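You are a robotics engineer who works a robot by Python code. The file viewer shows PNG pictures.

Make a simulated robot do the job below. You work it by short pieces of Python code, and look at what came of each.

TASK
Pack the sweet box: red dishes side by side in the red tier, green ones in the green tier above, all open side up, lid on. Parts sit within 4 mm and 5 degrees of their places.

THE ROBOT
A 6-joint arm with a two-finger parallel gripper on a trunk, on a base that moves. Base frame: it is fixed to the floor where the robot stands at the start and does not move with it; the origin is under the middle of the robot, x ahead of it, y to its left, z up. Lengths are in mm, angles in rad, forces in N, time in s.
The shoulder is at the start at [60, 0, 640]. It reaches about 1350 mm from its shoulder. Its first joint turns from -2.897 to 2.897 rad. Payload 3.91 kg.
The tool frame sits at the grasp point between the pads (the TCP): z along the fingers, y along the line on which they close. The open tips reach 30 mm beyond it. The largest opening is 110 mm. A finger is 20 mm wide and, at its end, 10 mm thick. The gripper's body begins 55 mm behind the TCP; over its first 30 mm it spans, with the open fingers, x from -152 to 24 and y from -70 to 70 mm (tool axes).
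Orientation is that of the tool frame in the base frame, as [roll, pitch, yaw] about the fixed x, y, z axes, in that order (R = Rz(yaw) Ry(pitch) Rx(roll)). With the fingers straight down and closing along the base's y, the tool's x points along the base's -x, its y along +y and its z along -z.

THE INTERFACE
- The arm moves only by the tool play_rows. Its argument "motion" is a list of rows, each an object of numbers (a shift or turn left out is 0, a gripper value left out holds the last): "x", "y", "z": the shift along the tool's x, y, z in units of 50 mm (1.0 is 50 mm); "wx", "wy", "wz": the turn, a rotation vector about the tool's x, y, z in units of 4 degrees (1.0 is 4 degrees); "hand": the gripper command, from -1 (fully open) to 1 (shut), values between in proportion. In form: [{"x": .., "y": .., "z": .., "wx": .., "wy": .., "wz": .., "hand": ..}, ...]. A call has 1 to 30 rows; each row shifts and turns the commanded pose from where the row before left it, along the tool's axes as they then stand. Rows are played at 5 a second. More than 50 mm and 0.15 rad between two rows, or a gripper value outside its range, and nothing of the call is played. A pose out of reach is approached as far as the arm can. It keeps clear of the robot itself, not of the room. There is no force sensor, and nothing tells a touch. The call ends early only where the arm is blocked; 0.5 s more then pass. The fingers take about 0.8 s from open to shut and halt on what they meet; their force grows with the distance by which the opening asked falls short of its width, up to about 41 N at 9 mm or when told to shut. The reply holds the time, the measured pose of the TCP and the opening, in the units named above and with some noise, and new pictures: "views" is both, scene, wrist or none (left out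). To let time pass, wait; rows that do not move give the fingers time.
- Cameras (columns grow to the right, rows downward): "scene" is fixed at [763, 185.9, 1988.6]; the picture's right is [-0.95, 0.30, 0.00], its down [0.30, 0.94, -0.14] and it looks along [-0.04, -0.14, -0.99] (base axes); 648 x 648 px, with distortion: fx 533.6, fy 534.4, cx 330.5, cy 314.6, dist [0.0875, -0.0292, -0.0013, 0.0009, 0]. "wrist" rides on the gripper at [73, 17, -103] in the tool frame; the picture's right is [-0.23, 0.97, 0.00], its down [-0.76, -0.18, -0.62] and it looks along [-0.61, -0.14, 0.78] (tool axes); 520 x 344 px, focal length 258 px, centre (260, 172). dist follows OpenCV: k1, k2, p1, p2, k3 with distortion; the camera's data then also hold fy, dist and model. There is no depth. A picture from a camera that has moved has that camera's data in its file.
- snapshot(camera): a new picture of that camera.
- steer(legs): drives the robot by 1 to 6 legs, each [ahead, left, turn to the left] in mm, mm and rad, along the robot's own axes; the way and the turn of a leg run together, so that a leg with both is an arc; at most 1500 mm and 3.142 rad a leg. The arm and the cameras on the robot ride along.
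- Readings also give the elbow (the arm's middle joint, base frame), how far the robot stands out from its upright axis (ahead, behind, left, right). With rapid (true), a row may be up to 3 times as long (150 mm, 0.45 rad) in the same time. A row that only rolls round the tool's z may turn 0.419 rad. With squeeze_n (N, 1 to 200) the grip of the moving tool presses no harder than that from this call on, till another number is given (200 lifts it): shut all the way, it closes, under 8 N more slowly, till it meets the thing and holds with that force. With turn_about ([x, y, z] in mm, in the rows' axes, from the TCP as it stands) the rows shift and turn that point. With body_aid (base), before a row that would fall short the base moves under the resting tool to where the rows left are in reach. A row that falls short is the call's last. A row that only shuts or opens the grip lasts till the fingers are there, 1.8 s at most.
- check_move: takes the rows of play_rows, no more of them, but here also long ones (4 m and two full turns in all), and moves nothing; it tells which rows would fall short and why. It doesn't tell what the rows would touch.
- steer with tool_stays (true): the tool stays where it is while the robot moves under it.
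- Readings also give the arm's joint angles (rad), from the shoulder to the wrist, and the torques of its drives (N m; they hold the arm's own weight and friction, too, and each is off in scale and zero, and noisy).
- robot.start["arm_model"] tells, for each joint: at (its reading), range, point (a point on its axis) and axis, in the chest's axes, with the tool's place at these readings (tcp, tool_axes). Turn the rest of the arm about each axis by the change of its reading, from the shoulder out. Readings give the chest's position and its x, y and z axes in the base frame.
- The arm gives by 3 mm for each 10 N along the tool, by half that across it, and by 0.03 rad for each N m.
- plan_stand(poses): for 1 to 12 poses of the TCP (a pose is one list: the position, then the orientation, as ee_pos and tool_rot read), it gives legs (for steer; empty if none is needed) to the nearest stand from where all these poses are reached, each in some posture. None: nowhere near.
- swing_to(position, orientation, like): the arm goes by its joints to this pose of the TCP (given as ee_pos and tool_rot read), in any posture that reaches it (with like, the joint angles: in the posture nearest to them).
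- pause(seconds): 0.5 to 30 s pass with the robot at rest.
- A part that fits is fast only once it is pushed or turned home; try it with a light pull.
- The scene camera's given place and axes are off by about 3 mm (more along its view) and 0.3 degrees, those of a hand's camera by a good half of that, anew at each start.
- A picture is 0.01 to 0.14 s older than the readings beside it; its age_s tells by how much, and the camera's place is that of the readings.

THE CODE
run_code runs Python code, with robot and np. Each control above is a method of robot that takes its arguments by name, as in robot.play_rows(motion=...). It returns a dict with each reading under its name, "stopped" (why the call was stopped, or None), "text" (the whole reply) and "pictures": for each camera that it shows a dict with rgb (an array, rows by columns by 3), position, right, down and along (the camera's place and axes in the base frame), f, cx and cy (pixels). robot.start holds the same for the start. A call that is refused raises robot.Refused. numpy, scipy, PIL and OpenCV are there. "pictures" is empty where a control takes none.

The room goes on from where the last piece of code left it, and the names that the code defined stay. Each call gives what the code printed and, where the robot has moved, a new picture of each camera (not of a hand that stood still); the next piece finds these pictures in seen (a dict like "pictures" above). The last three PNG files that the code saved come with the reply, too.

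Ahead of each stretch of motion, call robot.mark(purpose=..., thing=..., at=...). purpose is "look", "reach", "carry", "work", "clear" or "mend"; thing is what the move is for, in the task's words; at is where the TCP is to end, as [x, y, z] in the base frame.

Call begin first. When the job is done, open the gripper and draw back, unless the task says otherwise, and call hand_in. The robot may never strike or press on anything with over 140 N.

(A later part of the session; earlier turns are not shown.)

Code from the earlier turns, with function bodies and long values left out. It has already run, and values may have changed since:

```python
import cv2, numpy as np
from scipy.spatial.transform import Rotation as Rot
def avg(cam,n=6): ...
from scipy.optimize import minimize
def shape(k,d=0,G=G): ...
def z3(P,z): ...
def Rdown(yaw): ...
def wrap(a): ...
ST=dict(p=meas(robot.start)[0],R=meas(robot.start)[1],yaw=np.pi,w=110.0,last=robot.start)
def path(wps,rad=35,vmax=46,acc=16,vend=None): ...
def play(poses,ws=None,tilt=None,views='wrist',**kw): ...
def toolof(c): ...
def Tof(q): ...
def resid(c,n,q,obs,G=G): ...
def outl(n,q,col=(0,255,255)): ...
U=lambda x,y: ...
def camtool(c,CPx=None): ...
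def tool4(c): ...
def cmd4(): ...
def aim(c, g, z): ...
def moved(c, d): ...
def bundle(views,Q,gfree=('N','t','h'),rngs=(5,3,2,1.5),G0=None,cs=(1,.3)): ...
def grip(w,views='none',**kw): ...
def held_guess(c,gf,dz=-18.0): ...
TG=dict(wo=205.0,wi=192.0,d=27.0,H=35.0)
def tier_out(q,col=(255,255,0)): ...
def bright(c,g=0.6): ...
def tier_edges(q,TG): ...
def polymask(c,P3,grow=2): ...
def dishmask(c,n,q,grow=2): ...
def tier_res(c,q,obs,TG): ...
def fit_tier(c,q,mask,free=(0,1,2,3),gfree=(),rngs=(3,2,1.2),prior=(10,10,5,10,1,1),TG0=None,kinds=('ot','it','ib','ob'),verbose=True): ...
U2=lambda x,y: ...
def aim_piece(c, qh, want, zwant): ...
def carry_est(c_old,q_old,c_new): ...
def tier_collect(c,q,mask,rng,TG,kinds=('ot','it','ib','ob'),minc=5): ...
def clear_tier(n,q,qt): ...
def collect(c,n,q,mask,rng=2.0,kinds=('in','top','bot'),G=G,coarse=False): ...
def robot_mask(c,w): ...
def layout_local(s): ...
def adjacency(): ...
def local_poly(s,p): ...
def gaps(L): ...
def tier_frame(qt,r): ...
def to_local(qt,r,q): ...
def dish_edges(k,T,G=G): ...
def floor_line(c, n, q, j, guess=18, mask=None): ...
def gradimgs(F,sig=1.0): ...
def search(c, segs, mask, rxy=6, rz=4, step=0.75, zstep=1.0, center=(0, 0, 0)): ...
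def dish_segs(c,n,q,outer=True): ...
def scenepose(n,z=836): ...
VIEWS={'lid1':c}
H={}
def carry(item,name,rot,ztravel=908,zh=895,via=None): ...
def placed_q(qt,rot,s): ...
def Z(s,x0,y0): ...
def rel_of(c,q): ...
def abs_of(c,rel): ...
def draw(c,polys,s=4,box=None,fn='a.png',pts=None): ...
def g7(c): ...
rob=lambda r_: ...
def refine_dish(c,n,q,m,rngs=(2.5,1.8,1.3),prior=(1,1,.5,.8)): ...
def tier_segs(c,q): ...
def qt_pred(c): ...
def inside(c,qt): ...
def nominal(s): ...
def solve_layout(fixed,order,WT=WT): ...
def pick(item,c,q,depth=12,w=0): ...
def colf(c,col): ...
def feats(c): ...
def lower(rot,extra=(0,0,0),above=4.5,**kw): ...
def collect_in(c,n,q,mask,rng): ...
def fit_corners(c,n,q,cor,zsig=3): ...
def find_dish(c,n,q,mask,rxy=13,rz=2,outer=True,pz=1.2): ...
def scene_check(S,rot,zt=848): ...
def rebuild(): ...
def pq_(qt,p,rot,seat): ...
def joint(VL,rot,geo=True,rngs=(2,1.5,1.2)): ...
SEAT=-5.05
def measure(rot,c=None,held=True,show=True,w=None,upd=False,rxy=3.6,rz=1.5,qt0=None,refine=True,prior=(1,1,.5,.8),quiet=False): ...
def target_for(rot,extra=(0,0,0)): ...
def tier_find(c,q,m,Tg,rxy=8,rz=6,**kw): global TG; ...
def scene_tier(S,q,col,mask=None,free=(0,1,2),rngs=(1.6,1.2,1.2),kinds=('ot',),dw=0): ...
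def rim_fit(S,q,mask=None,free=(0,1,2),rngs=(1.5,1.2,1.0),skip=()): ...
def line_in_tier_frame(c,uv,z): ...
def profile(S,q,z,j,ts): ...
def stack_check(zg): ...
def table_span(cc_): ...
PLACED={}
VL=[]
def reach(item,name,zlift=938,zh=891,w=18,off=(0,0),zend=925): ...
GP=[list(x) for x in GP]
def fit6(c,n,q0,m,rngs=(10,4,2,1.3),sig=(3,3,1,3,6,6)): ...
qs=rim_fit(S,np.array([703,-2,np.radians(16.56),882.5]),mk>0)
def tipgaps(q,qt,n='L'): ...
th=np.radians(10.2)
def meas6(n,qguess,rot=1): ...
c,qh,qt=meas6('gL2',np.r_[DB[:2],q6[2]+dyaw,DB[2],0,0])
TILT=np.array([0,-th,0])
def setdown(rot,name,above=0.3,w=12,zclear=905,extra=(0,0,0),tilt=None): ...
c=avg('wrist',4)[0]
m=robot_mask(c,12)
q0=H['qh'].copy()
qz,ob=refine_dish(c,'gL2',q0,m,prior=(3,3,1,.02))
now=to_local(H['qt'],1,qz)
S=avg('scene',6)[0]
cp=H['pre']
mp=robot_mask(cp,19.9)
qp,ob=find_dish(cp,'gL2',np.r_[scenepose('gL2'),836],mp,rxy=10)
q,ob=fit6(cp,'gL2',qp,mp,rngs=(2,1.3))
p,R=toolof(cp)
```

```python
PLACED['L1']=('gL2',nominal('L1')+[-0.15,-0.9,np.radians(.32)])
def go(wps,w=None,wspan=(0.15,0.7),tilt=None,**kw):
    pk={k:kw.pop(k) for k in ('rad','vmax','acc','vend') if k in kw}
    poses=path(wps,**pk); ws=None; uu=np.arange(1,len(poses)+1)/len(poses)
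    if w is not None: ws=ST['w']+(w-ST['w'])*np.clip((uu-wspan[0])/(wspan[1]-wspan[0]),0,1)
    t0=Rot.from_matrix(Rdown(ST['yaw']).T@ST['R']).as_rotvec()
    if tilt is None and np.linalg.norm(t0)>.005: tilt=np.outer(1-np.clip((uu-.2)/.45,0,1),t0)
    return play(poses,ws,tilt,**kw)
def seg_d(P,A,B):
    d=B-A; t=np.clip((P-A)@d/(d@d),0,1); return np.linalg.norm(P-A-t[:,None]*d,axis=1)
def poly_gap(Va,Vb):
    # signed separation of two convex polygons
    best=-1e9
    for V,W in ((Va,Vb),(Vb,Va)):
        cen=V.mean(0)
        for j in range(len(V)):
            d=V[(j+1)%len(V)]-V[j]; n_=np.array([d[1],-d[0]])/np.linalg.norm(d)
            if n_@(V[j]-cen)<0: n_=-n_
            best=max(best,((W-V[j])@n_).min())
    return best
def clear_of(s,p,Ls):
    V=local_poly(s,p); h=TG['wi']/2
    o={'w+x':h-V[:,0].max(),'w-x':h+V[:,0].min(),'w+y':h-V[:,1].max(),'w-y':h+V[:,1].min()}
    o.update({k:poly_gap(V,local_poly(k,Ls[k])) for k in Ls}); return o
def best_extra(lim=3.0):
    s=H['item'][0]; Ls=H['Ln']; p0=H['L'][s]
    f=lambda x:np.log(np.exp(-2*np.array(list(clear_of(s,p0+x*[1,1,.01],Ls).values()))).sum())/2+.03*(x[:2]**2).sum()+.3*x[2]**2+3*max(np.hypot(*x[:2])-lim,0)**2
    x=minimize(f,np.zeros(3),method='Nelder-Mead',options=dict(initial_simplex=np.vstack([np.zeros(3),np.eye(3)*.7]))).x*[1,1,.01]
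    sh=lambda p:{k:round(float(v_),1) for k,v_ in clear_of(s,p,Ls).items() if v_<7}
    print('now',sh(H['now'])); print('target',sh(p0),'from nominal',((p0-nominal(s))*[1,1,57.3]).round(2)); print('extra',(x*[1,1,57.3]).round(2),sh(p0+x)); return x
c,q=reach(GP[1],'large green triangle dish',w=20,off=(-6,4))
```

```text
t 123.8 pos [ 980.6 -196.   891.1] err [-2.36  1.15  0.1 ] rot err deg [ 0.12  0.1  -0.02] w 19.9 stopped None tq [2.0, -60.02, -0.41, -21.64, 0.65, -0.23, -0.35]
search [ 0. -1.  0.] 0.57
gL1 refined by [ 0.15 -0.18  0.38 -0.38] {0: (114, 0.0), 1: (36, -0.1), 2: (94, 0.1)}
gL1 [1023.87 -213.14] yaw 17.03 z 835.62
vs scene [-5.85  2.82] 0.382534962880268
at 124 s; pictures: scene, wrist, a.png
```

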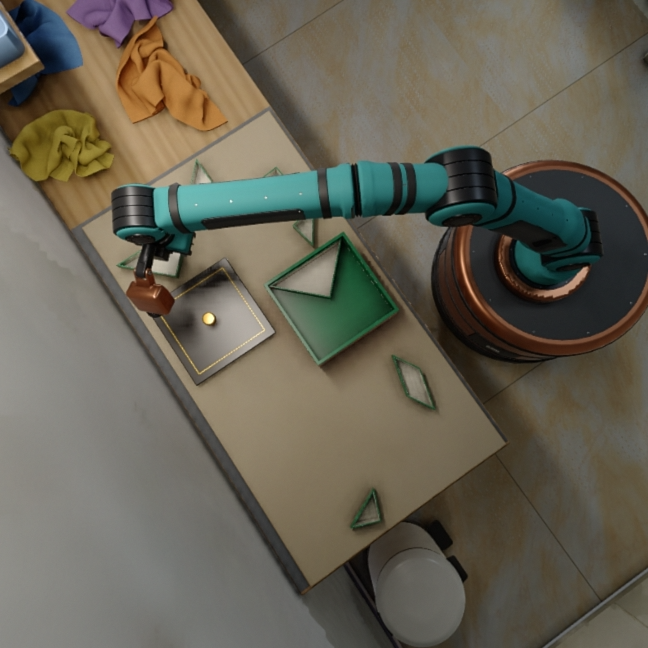

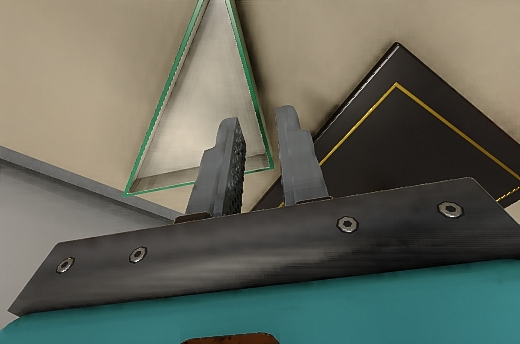

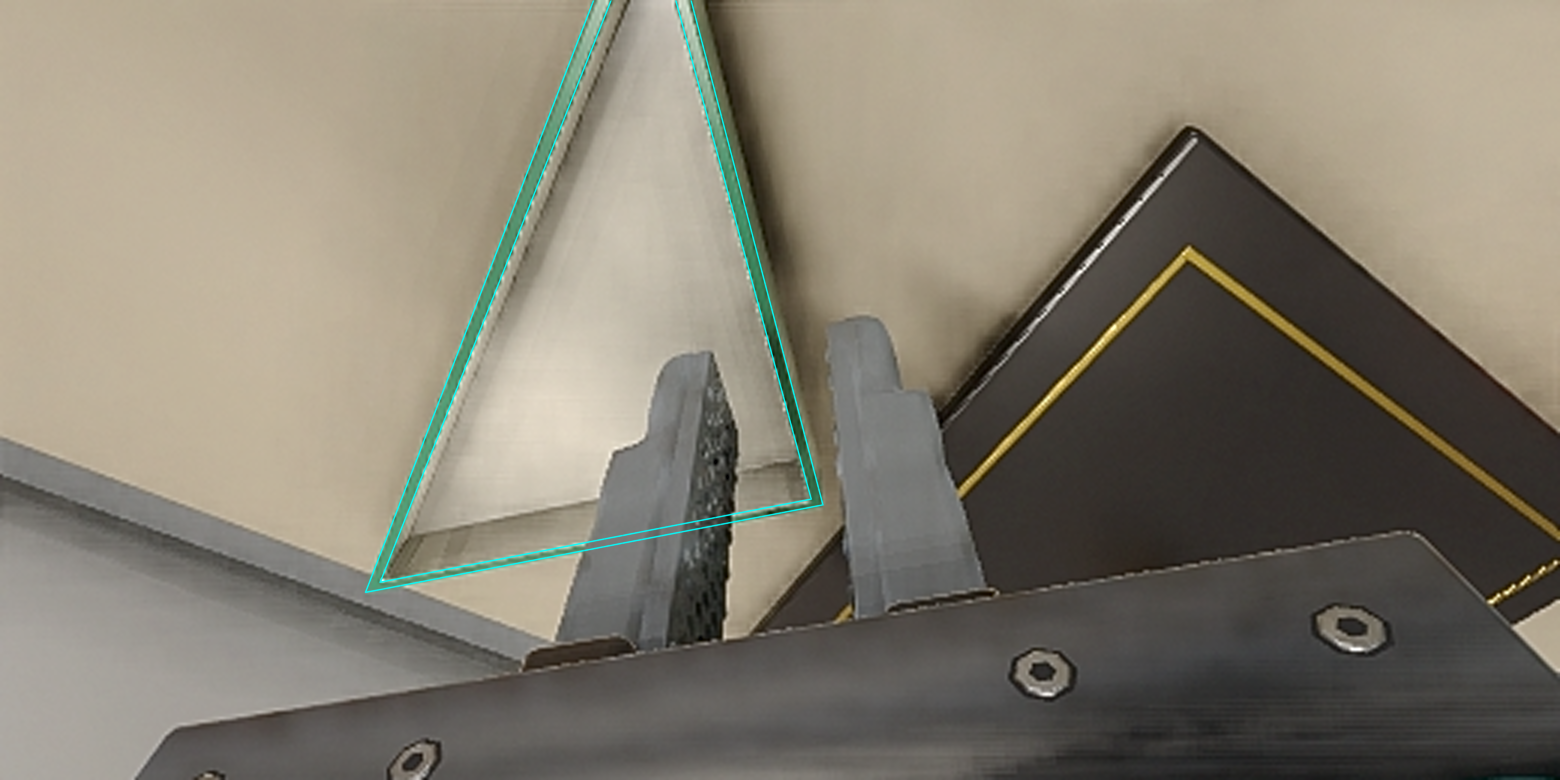

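```python
VIEWS['lid3']=c
S=avg('scene',6)[0]; qs=rim_fit(S,qs)
draw(bright(S,.7),outl('gL2',placed_q(qs,1,'L1'))[:1]+tier_out(qs)[:2],12,(260,225,370,305),'b.png')
pick(GP[1],c,q)
carry(GP[1],'large green triangle dish',1,ztravel=948,zh=928)
measure(1); ex=best_extra()
```

```text
[703.5   -2.22] yaw 16.75 z 882.5 [0. 0.] {'ot0': (64, -0.0), 'ot1': (65, -0.37), 'ot2': (50, 0.25), 'ot3': (64, 0.12), 'it0': (60, 0.12), 'it1': (61, 0.13), 'it2': (61, -0.12), 'it3': (60, -0.25)}
corr [  1.83  -1.45 -38.75   0.3 ]
t 125.0 pos [ 983.2 -198.4  854. ] err [-1.59  0.2   1.75] rot err deg [ 0.12  0.1  -0.31] w 19.9 stopped None tq [2.92, -59.16, -0.26, -21.54, 0.77, -0.12, -0.38]
search [-1.  0.  0.] 0.56
gL1 refined by [ 0.59 -0.06  0.04 -0.16] {0: (135, 0.1), 1: (40, -0.0), 2: (113, -0.1)}
gL1 [1023.46 -213.2 ] yaw 17.07 z 835.46
pre rel [ -6.88  43.6   -3.92 -19.18] [-6.33 42.9   2.36]
t 125.6 pos [ 982.9 -198.9  853.8] err [-1.89 -0.3   1.55] rot err deg [ 0.03 -0.19 -0.31] w 2.2 stopped None tq [2.81, -60.28, -0.42, -21.63, 0.76, -0.16, -0.29]
t 130.3 pos [650.9  22.2 929.6] err [-2.48  0.88  1.6 ] rot err deg [-0.05 -0.17 -0.17] w 2.0 stopped None tq [2.88, -26.1, 0.29, -21.8, 0.44, -0.24, -0.32]
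gL1 refined by [-0.26  0.26  0.07  0.51] {0: (136, -0.0), 1: (42, -0.0), 2: (42, 0.0)}
assembly search [ 1.2 -0.6  1.5] 0.77
tier [699.97   0.61] yaw 17.03 z 883.48 tilt [ 0.05 -0.05] {'ot1': (21, 0.0), 'ot2': (120, 0.3), 'ot3': (71, 0.1), 'it1': (23, -0.2), 'it2': (129, -0.2), 'ib1': (40, 0.0)}
off target [ 1.19  2.35 -0.1 ] above seat 33.8
gaps now  {('L1', 'L2'): [4.4, 5.3], ('L2', 'wall0'): [-1.0, -1.3]}
gaps goal {('L1', 'L2'): [1.9, 2.7], ('L2', 'wall0'): [1.2, 1.2]}
now {'w+x': 2.5, 'w-x': 3.3, 'w+y': -1.3, 'L1': 4.4}
target {'w+x': 3.8, 'w-x': 2.0, 'w+y': 1.2, 'L1': 1.9} from nominal [-0.88  0.51 -0.01]
extra [ 1.36 -1.03  0.01] {'w+x': 2.4, 'w-x': 3.4, 'w+y': 2.2, 'L1': 2.2}
at 130 s; pictures: scene, wrist, b.png, a.png
```

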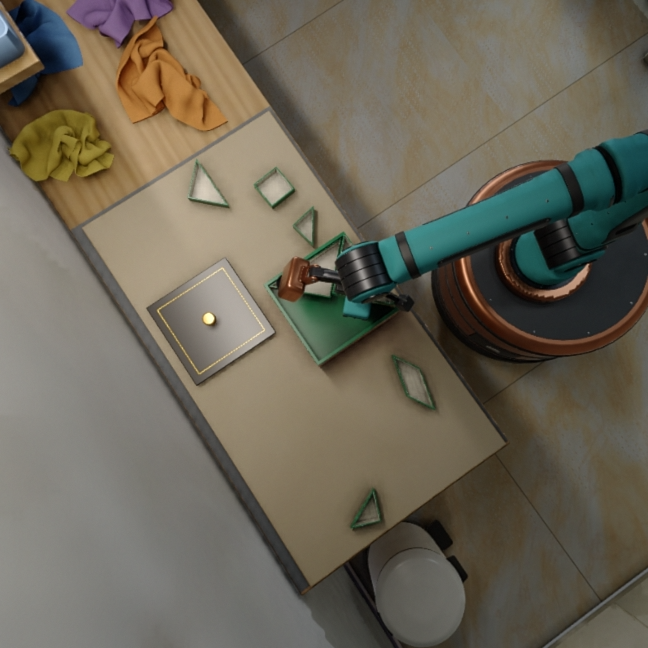

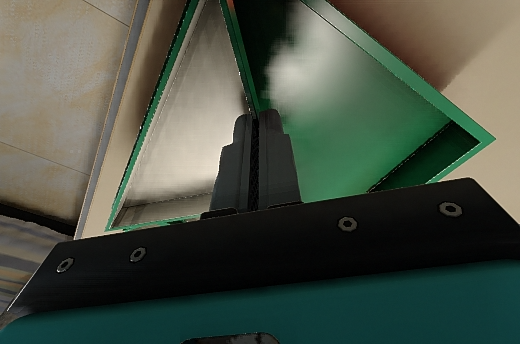

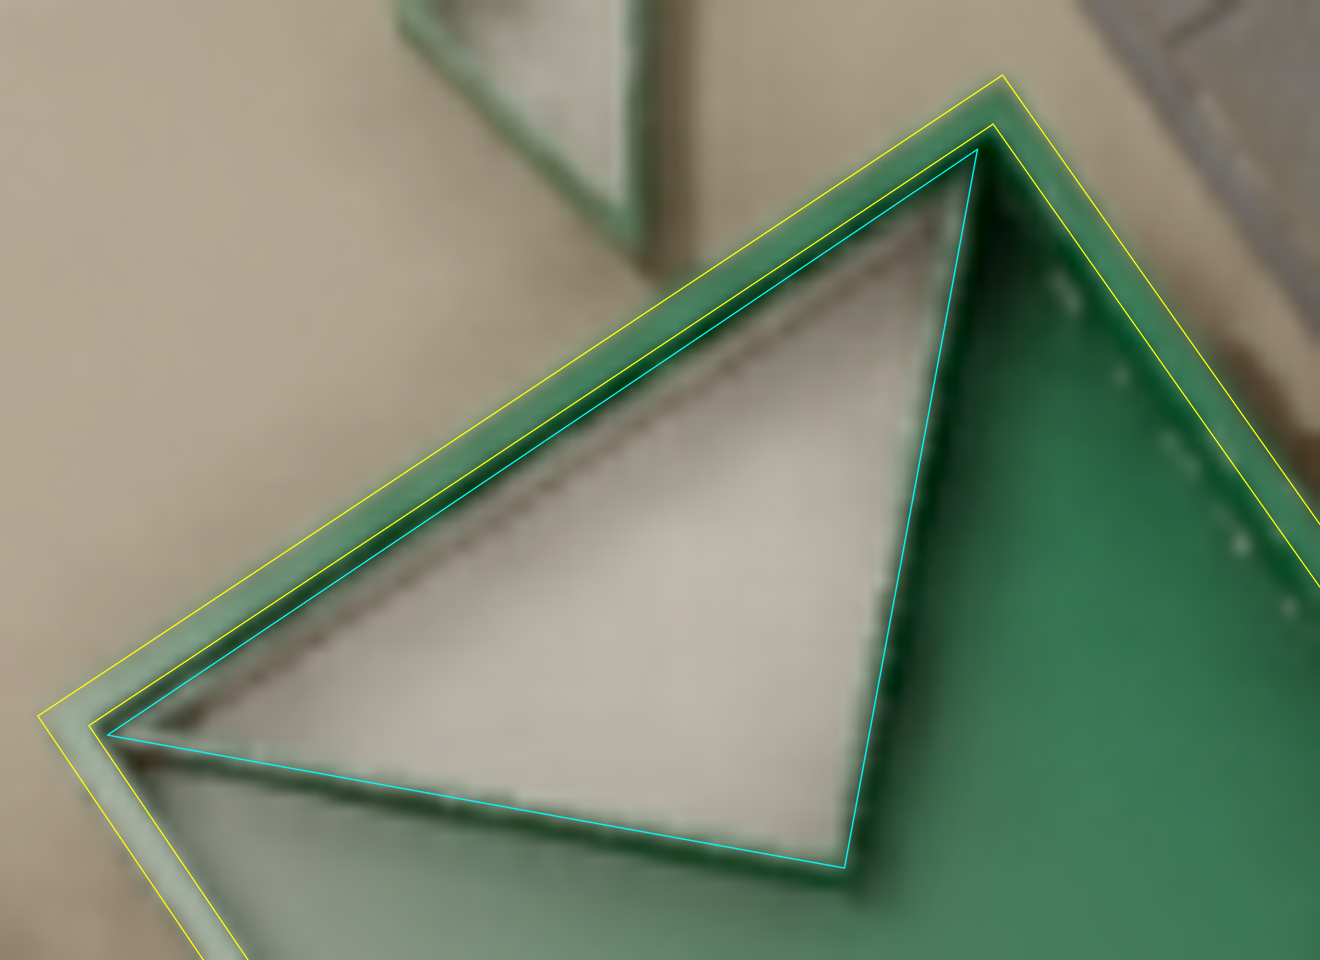

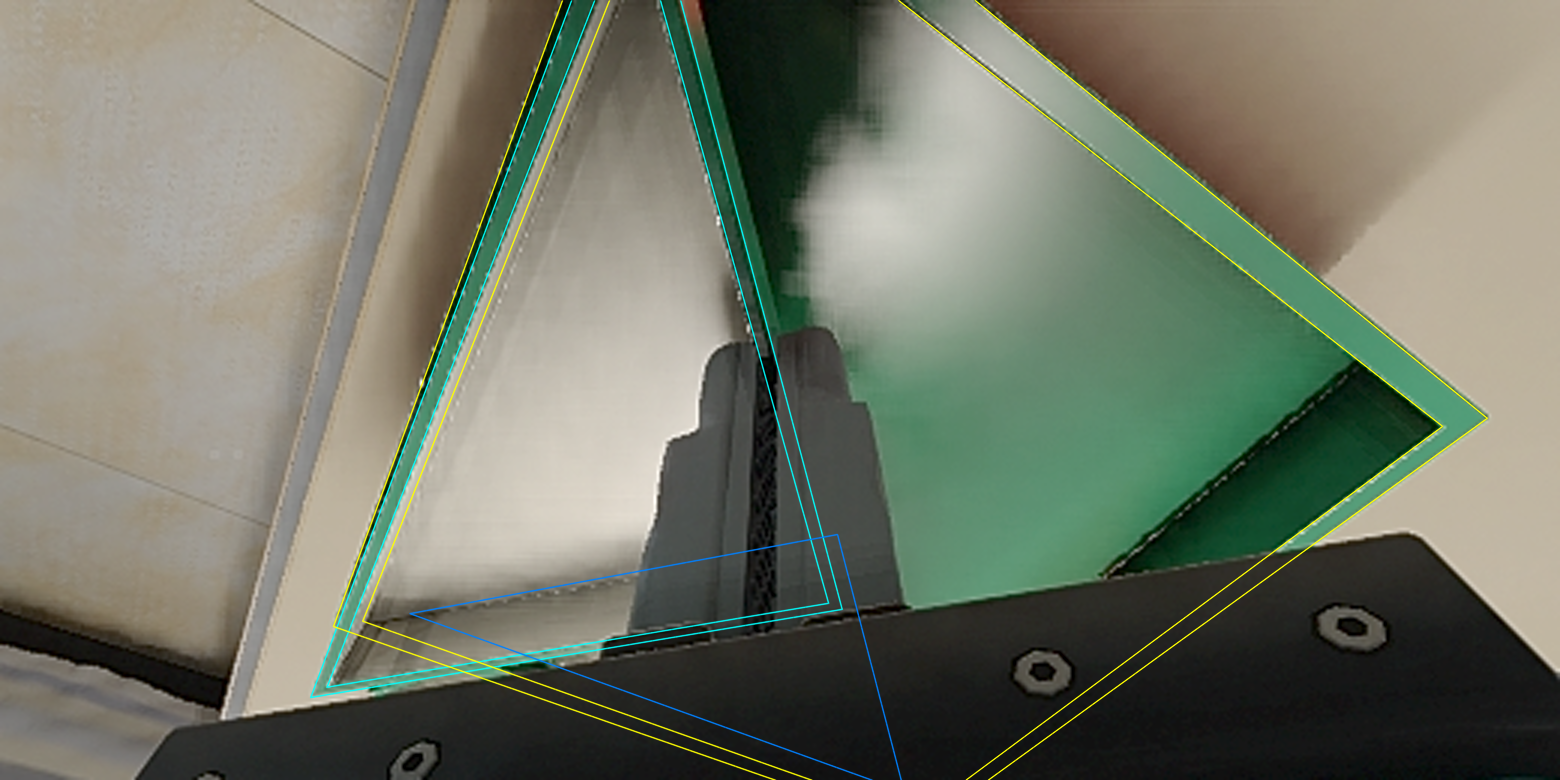

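```python
def lower2(rot,extra=(0,0,0),above=27,**kw):
    c,qh,qt=H['c'],H['qh'],H['qt']
    tg=aim_piece(c,qh,target_for(rot,extra),qt[3]+SEAT+above); c4=cmd4(); d=tg-c4; print('move',d*[1,1,1,57.3])
    k=max(3,int(np.ceil(abs(d[2])/7))+1); u_=np.arange(1,k+1)/k; fz=u_*u_*(3-2*u_); fl=np.minimum(1,np.arange(1,k+1)/1.5)
    play(np.array([np.r_[c4[:2]+d[:2]*a,c4[2]+d[2]*b_,c4[3]+d[3]*a] for a,b_ in zip(fl,fz)]))
    measure(rot,**kw); return best_extra()
ex=lower2(1,(1.1,-1.0,0),above=27.5)
```

```text
move [ 3.16  0.92 -6.27  0.1 ]
t 131.3 pos [655.1  23.6 921.9] err [-1.45  1.36  0.17] rot err deg [-0.05 -0.17 -0.27] w 2.0 stopped None tq [2.56, -26.06, 0.23, -21.56, 0.31, -0.29, -0.33]
gL1 refined by [ 0.01  0.    0.   -0.09] {0: (136, -0.0), 1: (42, 0.1), 2: (41, 0.0)}
assembly search [1.8  0.   0.75] 0.75
tier [700.08   1.49] yaw 17.00 z 882.99 tilt [ 0.06 -0.02] {'ot1': (18, 0.2), 'ot2': (131, 0.3), 'ot3': (137, 0.0), 'it1': (20, -0.1), 'it2': (121, -0.1), 'ib1': (37, 0.0)}
off target [ 1.75 -2.21 -0.12] above seat 26.5
gaps now  {('L1', 'L2'): [1.5, 2.5], ('L2', 'wall0'): [3.6, 3.2]}
gaps goal {('L1', 'L2'): [1.9, 2.7], ('L2', 'wall0'): [1.2, 1.2]}
now {'w+x': 2.0, 'w-x': 3.9, 'w+y': 3.2, 'L1': 1.5}
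target {'w+x': 3.8, 'w-x': 2.0, 'w+y': 1.2, 'L1': 1.9} from nominal [-0.88  0.51 -0.01]
extra [ 1.36 -1.03  0.01] {'w+x': 2.4, 'w-x': 3.4, 'w+y': 2.2, 'L1': 2.2}
at 131 s; pictures: scene, wrist, a.png
```

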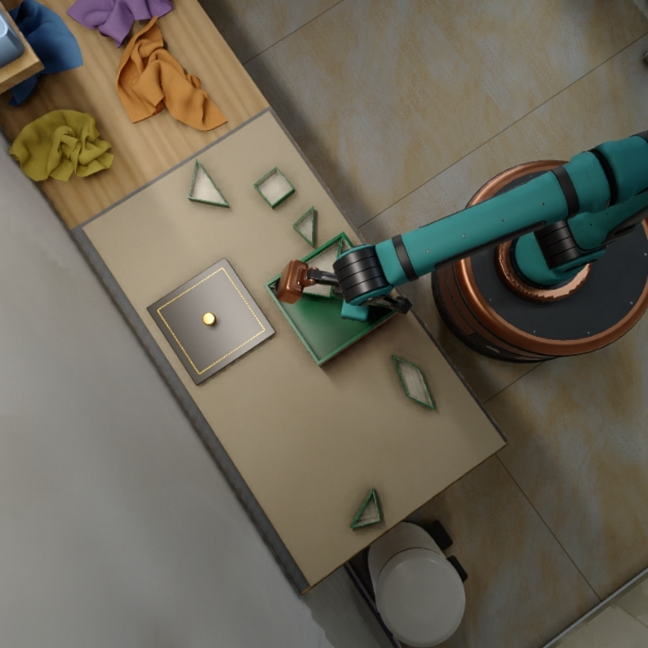

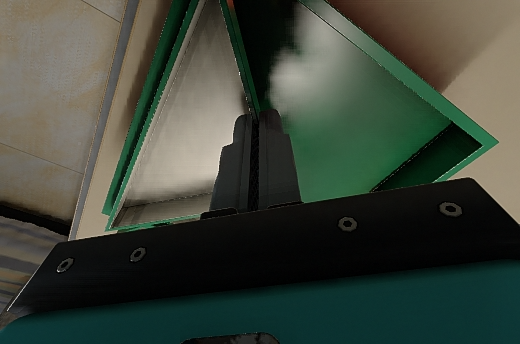

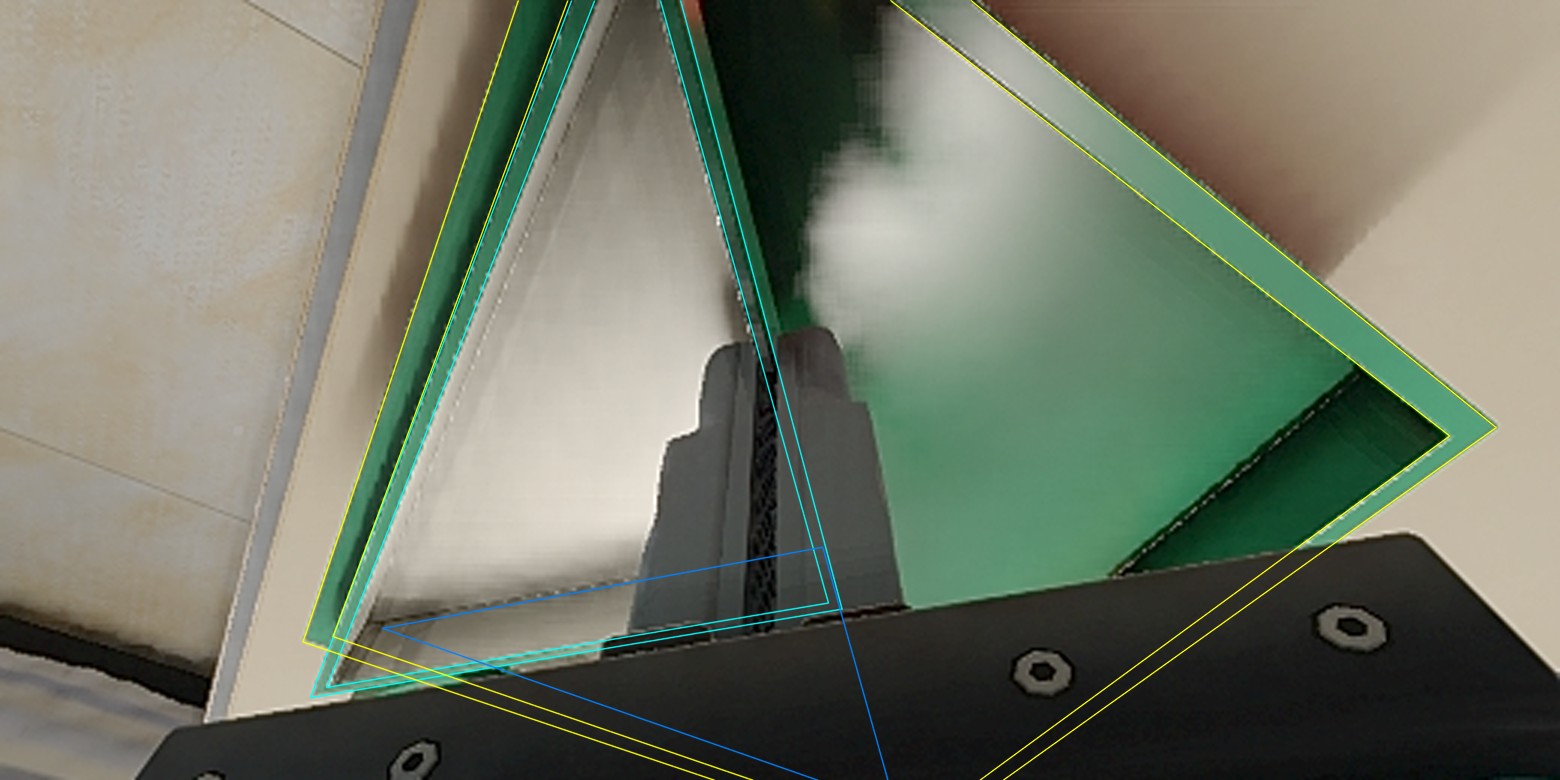

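```python
def lowerp(rot,steps,**kw):
    c,qh,qt=H['c'],H['qh'],H['qt']
    poses=np.array([aim_piece(c,qh,target_for(rot,e),qt[3]+SEAT+a) for e,a in steps]); print('moves',((poses-cmd4())*[1,1,1,57.3]).round(1).tolist())
    play(poses); measure(rot,**kw); return best_extra()
e1=(1.1,-1.1,0); e2=(1.9,-0.6,0)
ex=lowerp(1,[(e1,26.3),(e1,24.5),(e2,22),(e2,17),(e2,10),(e2,5.5)])
```

```text
moves [[-1.0, -0.9, -0.2, 0.1], [-1.0, -0.9, -2.0, 0.1], [-1.7, -0.3, -4.5, 0.1], [-1.7, -0.3, -9.5, 0.1], [-1.7, -0.3, -16.5, 0.1], [-1.7, -0.3, -21.0, 0.1]]
t 133.1 pos [651.8  22.9 901.6] err [-3.08  0.96  0.83] rot err deg [-0.05 -0.17 -0.39] w 2.0 stopped None tq [1.85, -25.4, -0.04, -21.33, 0.42, -0.2, -0.26]
gL1 refined by [ 0.03 -0.12 -0.02 -0.35] {0: (136, 0.1), 1: (42, -0.0), 2: (42, -0.1)}
assembly search [0.6 0.6 1.5] 0.73
tier [699.2    2.01] yaw 17.02 z 884.38 tilt [0.05 0.01] {'ot1': (12, 0.1), 'ot2': (84, 0.1), 'ot3': (153, 0.2), 'it1': (7, -0.2), 'it2': (133, -0.1), 'it3': (70, -0.1), 'ib1': (20, 0.0)}
off target [ 1.75  0.1  -0.1 ] above seat 5.9
gaps now  {('L1', 'L2'): [3.1, 4.1], ('L2', 'wall0'): [1.3, 0.9]}
gaps goal {('L1', 'L2'): [1.9, 2.7], ('L2', 'wall0'): [1.2, 1.2]}
now {'w+x': 2.0, 'w-x': 3.8, 'w+y': 0.9, 'L1': 3.1}
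target {'w+x': 3.8, 'w-x': 2.0, 'w+y': 1.2, 'L1': 1.9} from nominal [-0.88  0.51 -0.01]
extra [ 1.36 -1.03  0.01] {'w+x': 2.4, 'w-x': 3.4, 'w+y': 2.2, 'L1': 2.2}
at 133 s; pictures: scene, wrist, a.png
```

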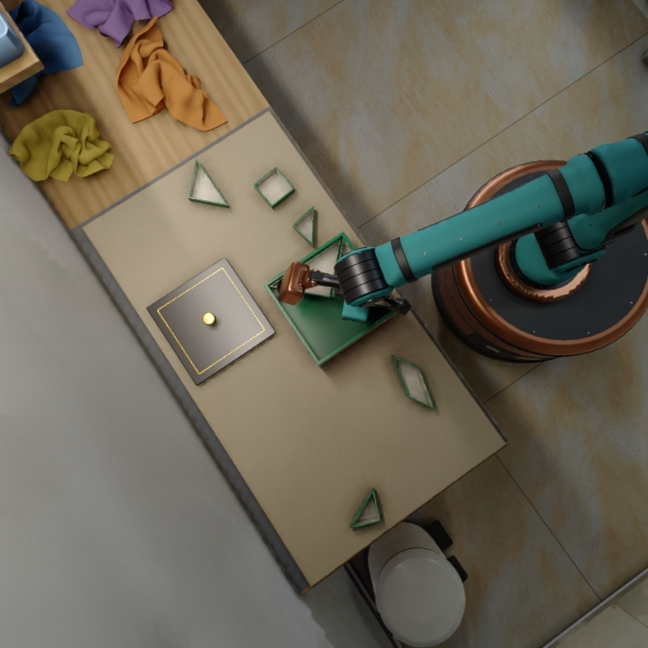

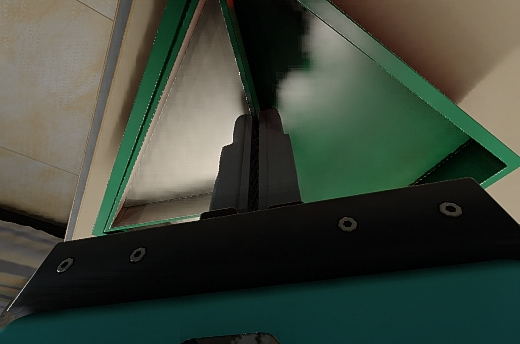

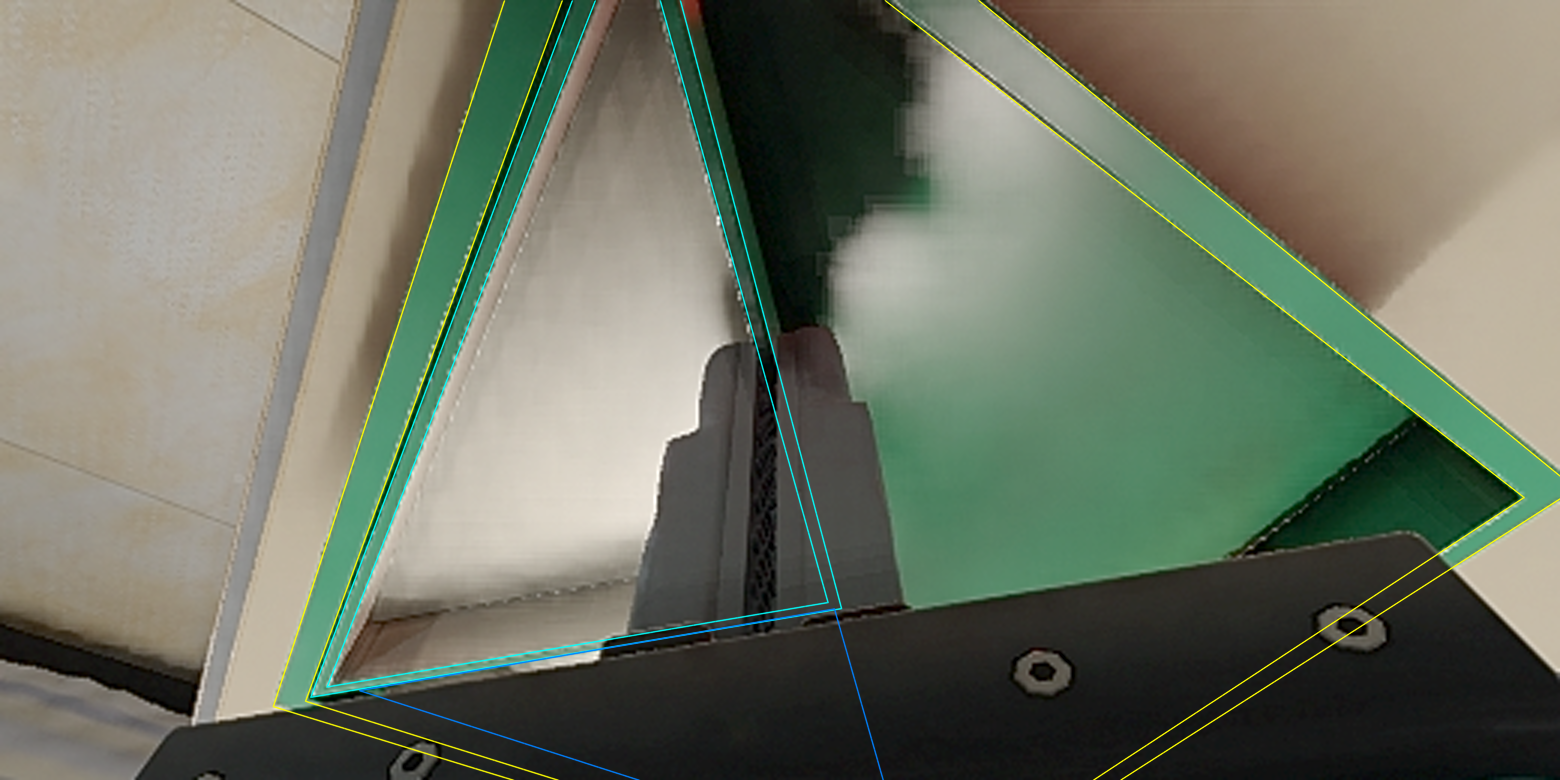

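```python
setdown(1,'large green triangle dish',above=0.5,zclear=938)
```

```text
move [ 0.54 -1.62 -5.41  0.1 ]
t 134.1 pos [652.9  21.2 896.9] err [-2.52  0.88  1.54] rot err deg [ 0.03 -0.14 -0.03] w 2.0 stopped None tq [3.88, -25.94, -0.15, -21.45, 0.06, -0.25, -0.45]
t 134.6 pos [653.4  20.6 896.5] err [-2.02  0.28  1.14] rot err deg [ 0.03 -0.14 -0.14] w 11.9 stopped None tq [1.69, -26.17, -0.31, -20.67, 0.43, -0.23, -0.29]
gL1 refined by [-0.68  1.02 -0.17 -0.91] {0: (135, 0.1), 1: (41, -0.1), 2: (60, 0.0)}
assembly search [ 0.6 -0.6  1.5] 0.69
tier [699.09   1.  ] yaw 17.08 z 884.19 tilt [ 0.15 -0.1 ] {'ot1': (10, 0.1), 'ot2': (100, 0.0), 'ot3': (158, 0.2), 'it1': (9, -0.2), 'it2': (58, -0.0), 'it3': (142, -0.2), 'ib1': (18, 0.1)}
   L1 shift [ 0.05  0.05 -0.16] {2: (35, 0.0)}
off target [0.03 0.11 0.02] above seat 0.1
gaps now  {('L1', 'L2'): [2.0, 2.5], ('L2', 'wall0'): [1.1, 1.1]}
gaps goal {('L1', 'L2'): [1.9, 2.5], ('L2', 'wall0'): [1.2, 1.2]}
from nominal [-0.85  0.62  0.01]
at 135 s; pictures: scene, wrist, a.png
```

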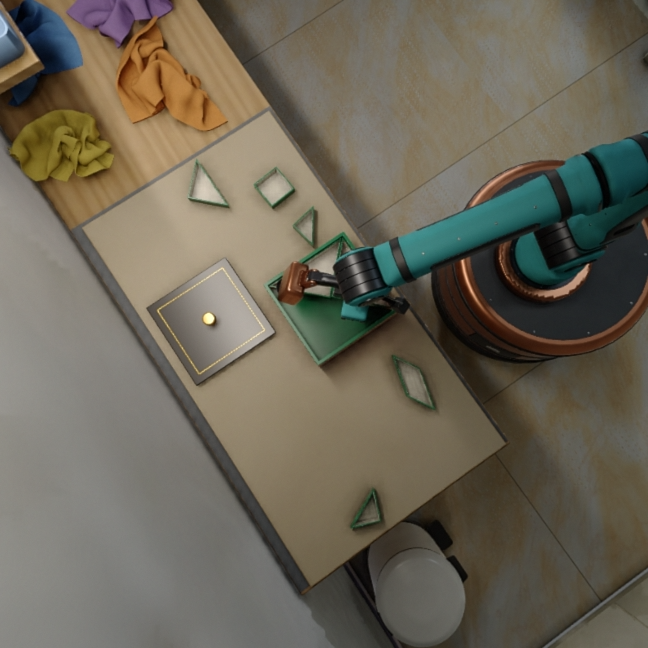

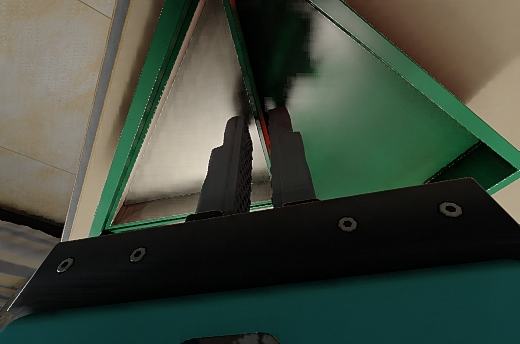

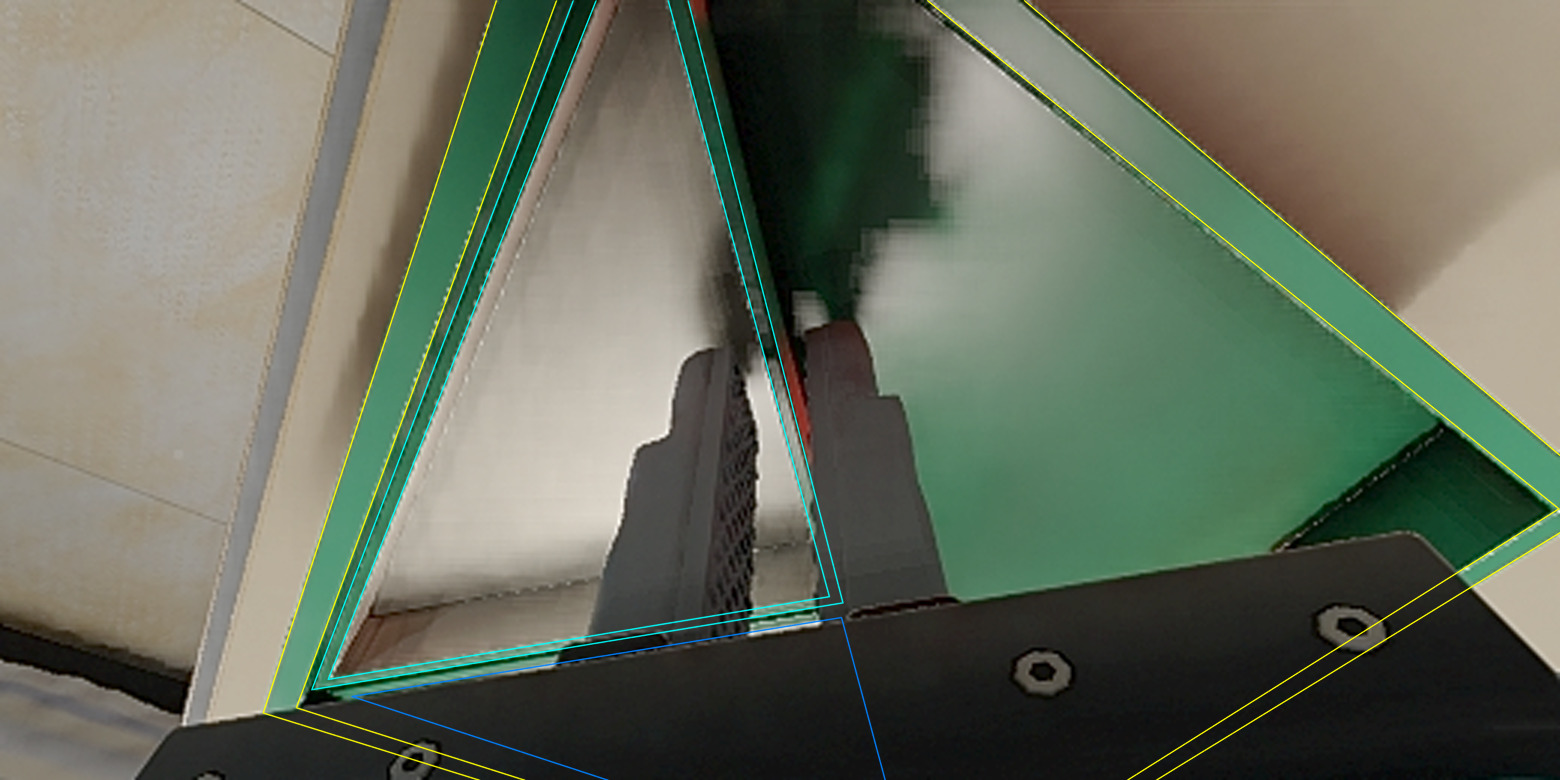

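```python
c,q=reach(GP[2],'small green triangle dish',w=17,off=(-3,4),zend=930)
```

```text
t 137.2 pos [ 714.2 -167.2  892.1] err [-3.01 -0.86  1.1 ] rot err deg [-0.09  0.06  0.06] w 15.9 stopped None tq [2.3, -33.01, -0.02, -20.93, 0.37, -0.23, -0.28]
search [2. 2. 0.] 0.53
gT1 refined by [-0.26 -0.44  0.33  0.19] {0: (55, -0.0), 1: (9, 0.1), 2: (38, -0.0)}
gT1 [ 701.85 -176.26] yaw -107.90 z 836.19
vs scene [-1.26  5.56] 0.3345519403889262
at 137 s; pictures: scene, wrist, a.png
```

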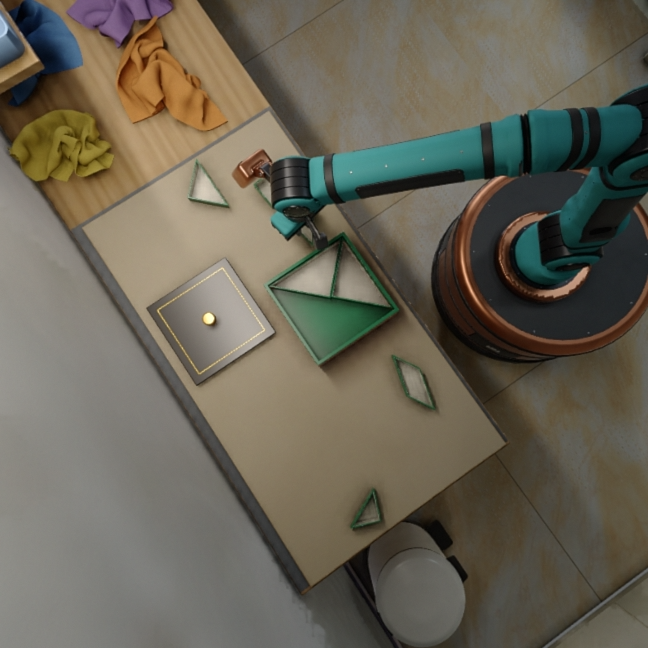

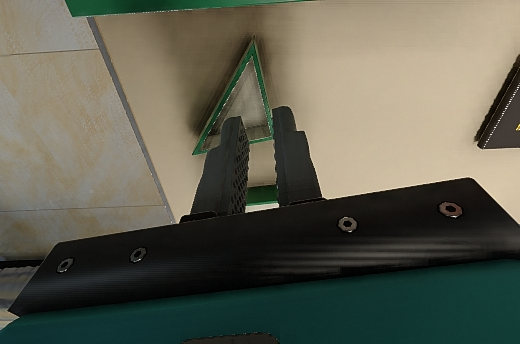

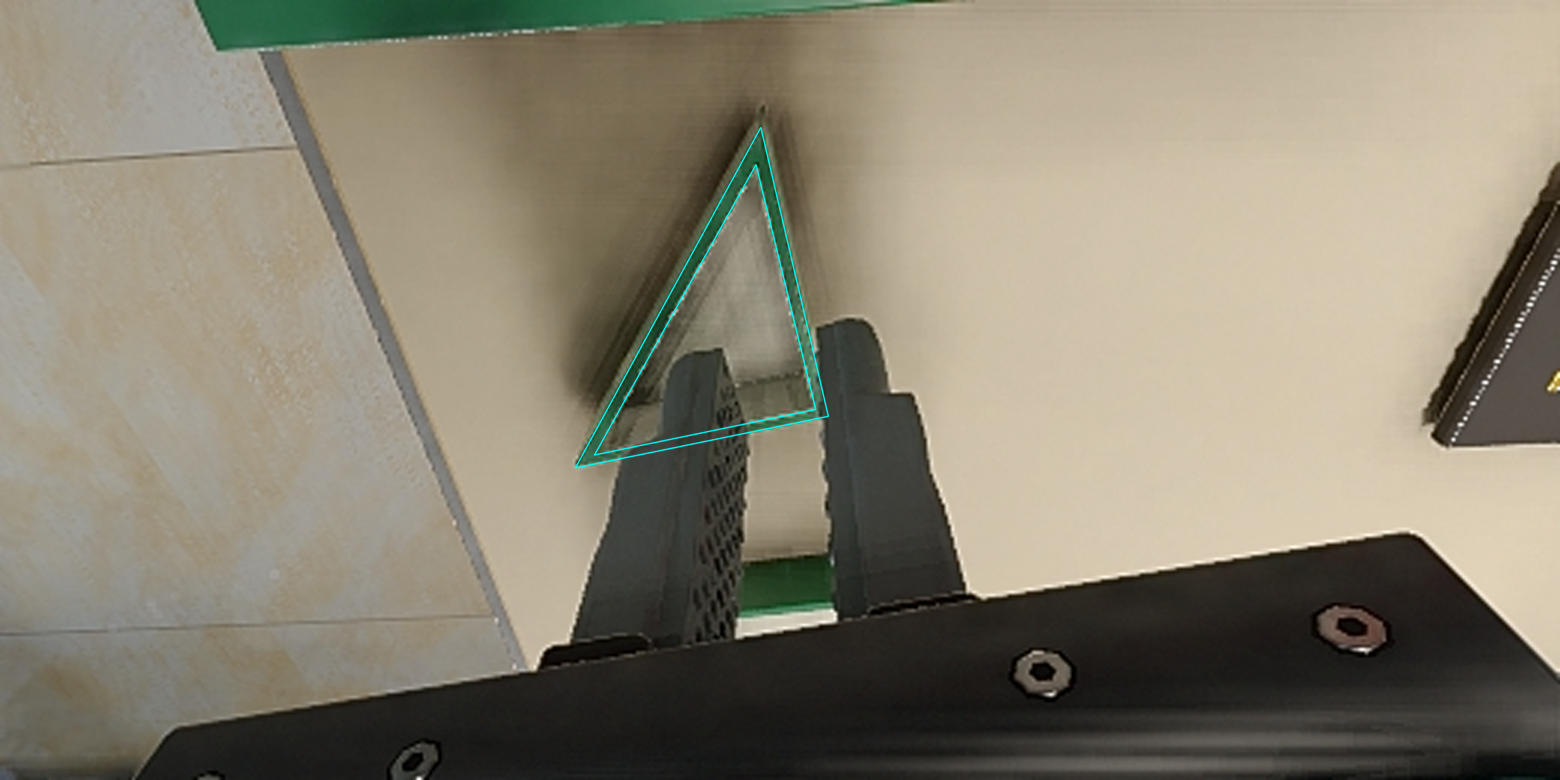

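```python
pick(GP[2],c,q)
carry(GP[2],'small green triangle dish',1,ztravel=949,zh=928)
measure(1,upd=True); ex=best_extra()
```

```text
corr [  3.83   1.09 -39.88   0.26]
t 138.5 pos [ 716.4 -164.2  851.5] err [-4.65  1.05  0.38] rot err deg [-0.09  0.06 -0.2 ] w 15.9 stopped None tq [3.34, -33.97, 0.07, -20.62, 0.41, -0.22, -0.41]
search [-1.  1.  0.] 0.56
gT1 refined by [ 0.19 -0.5  -0.04  0.07] {0: (54, 0.0), 1: (7, 0.1), 2: (47, -0.1)}
gT1 [ 701.04 -175.76] yaw -107.94 z 836.26
pre rel [ -4.12  20.98  -3.92 -17.75] [-2.54 20.44  2.36]
t 139.1 pos [ 717.8 -164.9  852.5] err [-3.25  0.35  1.38] rot err deg [-0.09  0.06 -0.2 ] w 1.6 stopped None tq [3.56, -34.31, 0.2, -20.47, 0.49, -0.24, -0.39]
t 142.7 pos [646.9  56.5 929.4] err [-2.39  1.78  1.4 ] rot err deg [-0.25 -0.23  0.05] w 1.6 stopped None tq [3.8, -24.89, -0.21, -21.23, 0.32, -0.15, -0.28]
gT1 refined by [-0.5  -0.24  0.01 -0.64] {0: (57, -0.0), 1: (10, -0.1), 2: (11, -0.1)}
assembly search [ 1.2 -0.6  1.5] 0.65
tier [703.18   1.04] yaw 17.06 z 883.80 tilt [-0.08 -0.09] {'ot0': (26, 0.2), 'ot2': (145, 0.0), 'it0': (28, 0.0), 'it2': (105, -0.7)}
   L1 shift [ 0.83  0.   -0.07] {0: (40, -0.1), 1: (73, 0.3), 2: (30, 0.2)}
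   L2 shift [-0.26 -0.01 -0.15] {1: (28, 0.0), 2: (35, -0.1)}
off target [-0.09  5.26 -0.08] above seat 34.8
gaps now  {('L2', 'T2'): [-1.6, -1.6], ('T2', 'wall0'): [1.6, 1.6]}
gaps goal {('L2', 'T2'): [2.3, 2.1], ('T2', 'wall0'): [1.5, 1.5]}
now {'w+x': 1.6, 'w+y': -3.5, 'L2': -1.6}
target {'w+x': 1.5, 'w+y': 1.8, 'L2': 2.1} from nominal [0.18 1.02 0.05]
extra [-1.45 -2.67 -0.05] {'w+x': 3.0, 'w+y': 4.5, 'L2': 3.0}
at 143 s; pictures: scene, wrist, a.png
```

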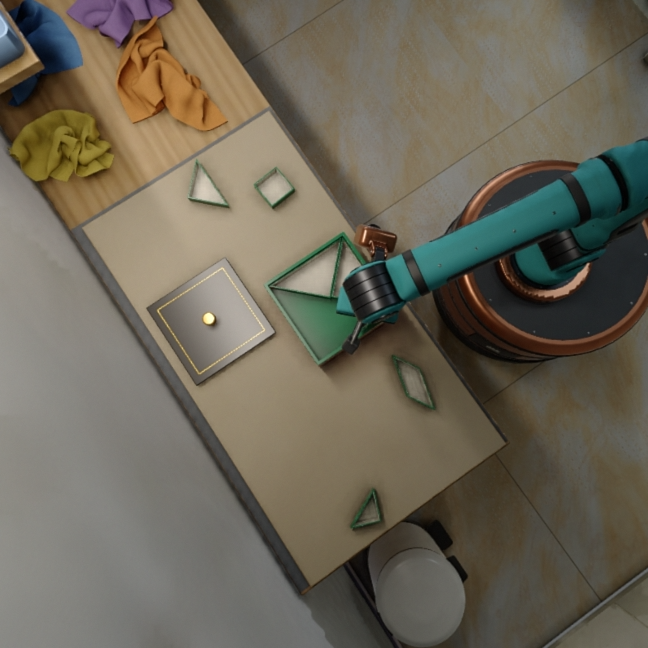

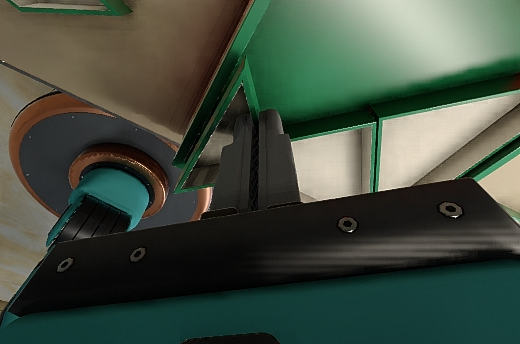

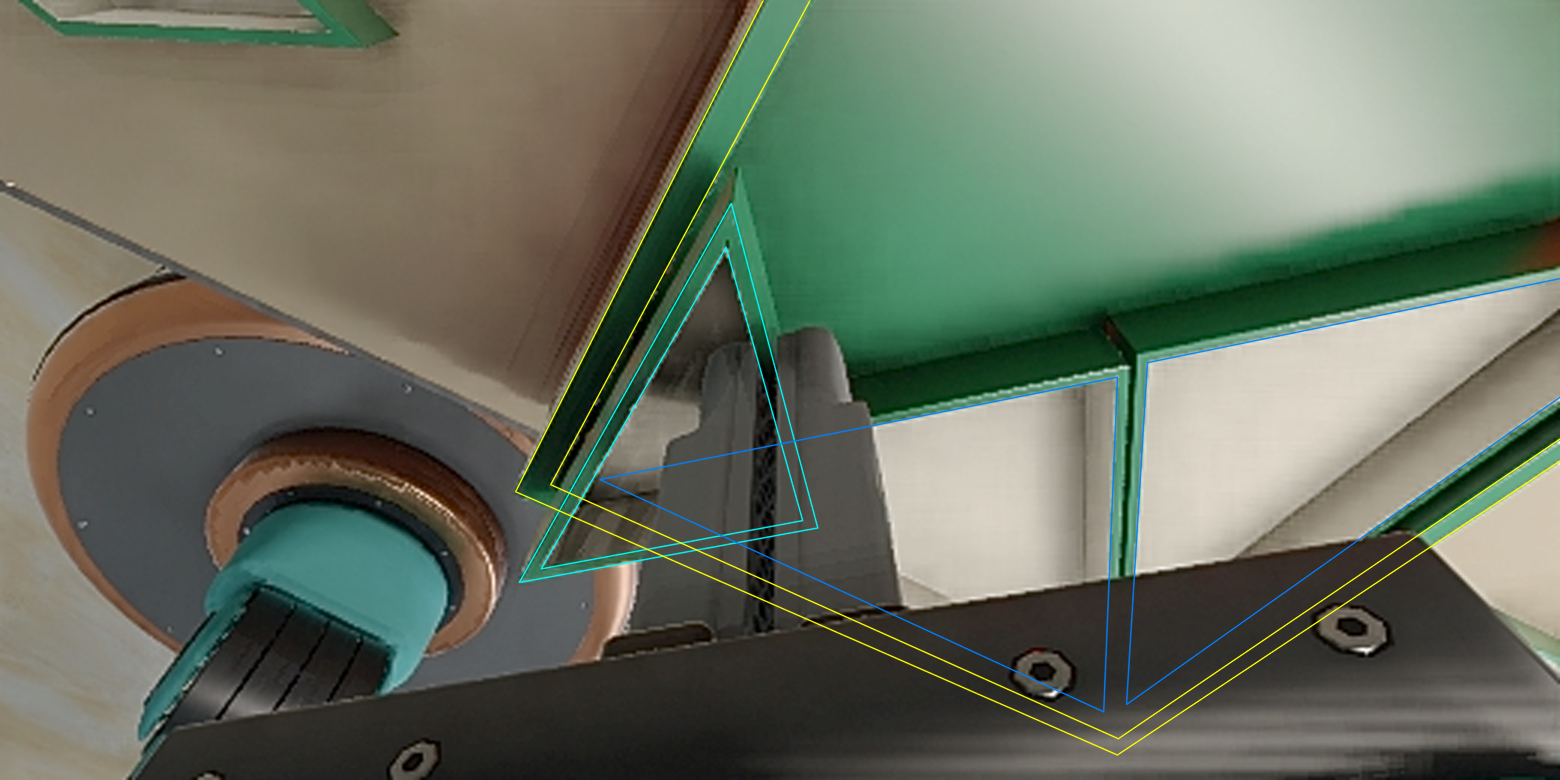

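```python
lower(1,(-1.5,-2.7,0),above=5.5,upd=True); ex=best_extra()
```

```text
move [  8.03   1.02 -29.33   0.08]
t 143.9 pos [655.7  56.6 900.9] err [-1.62  0.86  2.23] rot err deg [-0.2  -0.38 -0.03] w 1.6 stopped None tq [2.44, -26.07, -0.36, -21.3, 0.35, 0.04, -0.32]
gT1 refined by [-0.11 -0.14 -0.02 -0.44] {0: (56, -0.0), 1: (10, -0.1), 2: (11, -0.1)}
assembly search [ 1.2  -0.6   0.75] 0.67
tier [703.07   1.18] yaw 16.99 z 883.38 tilt [-0.1  -0.06] {'ot0': (7, 0.2), 'ot2': (176, 0.1), 'ot3': (12, -0.2), 'it0': (10, 0.1), 'it2': (132, -0.8), 'it3': (9, 0.3)}
   L1 shift [ 0.52 -0.02 -0.08] {0: (16, -0.1), 1: (69, 0.0), 2: (13, 0.2)}
   L2 shift [-0.   -0.03 -0.09] {1: (12, 0.0), 2: (30, -0.0)}
off target [-2.32 -1.97 -0.12] above seat 5.1
gaps now  {('L2', 'T2'): [1.9, 1.8], ('T2', 'wall0'): [3.9, 3.8]}
gaps goal {('L2', 'T2'): [2.1, 2.0], ('T2', 'wall0'): [1.5, 1.5]}
now {'w+x': 3.8, 'w+y': 3.8, 'L2': 1.8}
target {'w+x': 1.5, 'w+y': 1.8, 'L2': 2.0} from nominal [0.18 1.01 0.05]
extra [-1.4  -2.7  -0.05] {'w+x': 2.9, 'w+y': 4.5, 'L2': 3.0}
at 144 s; pictures: scene, wrist, a.png
```

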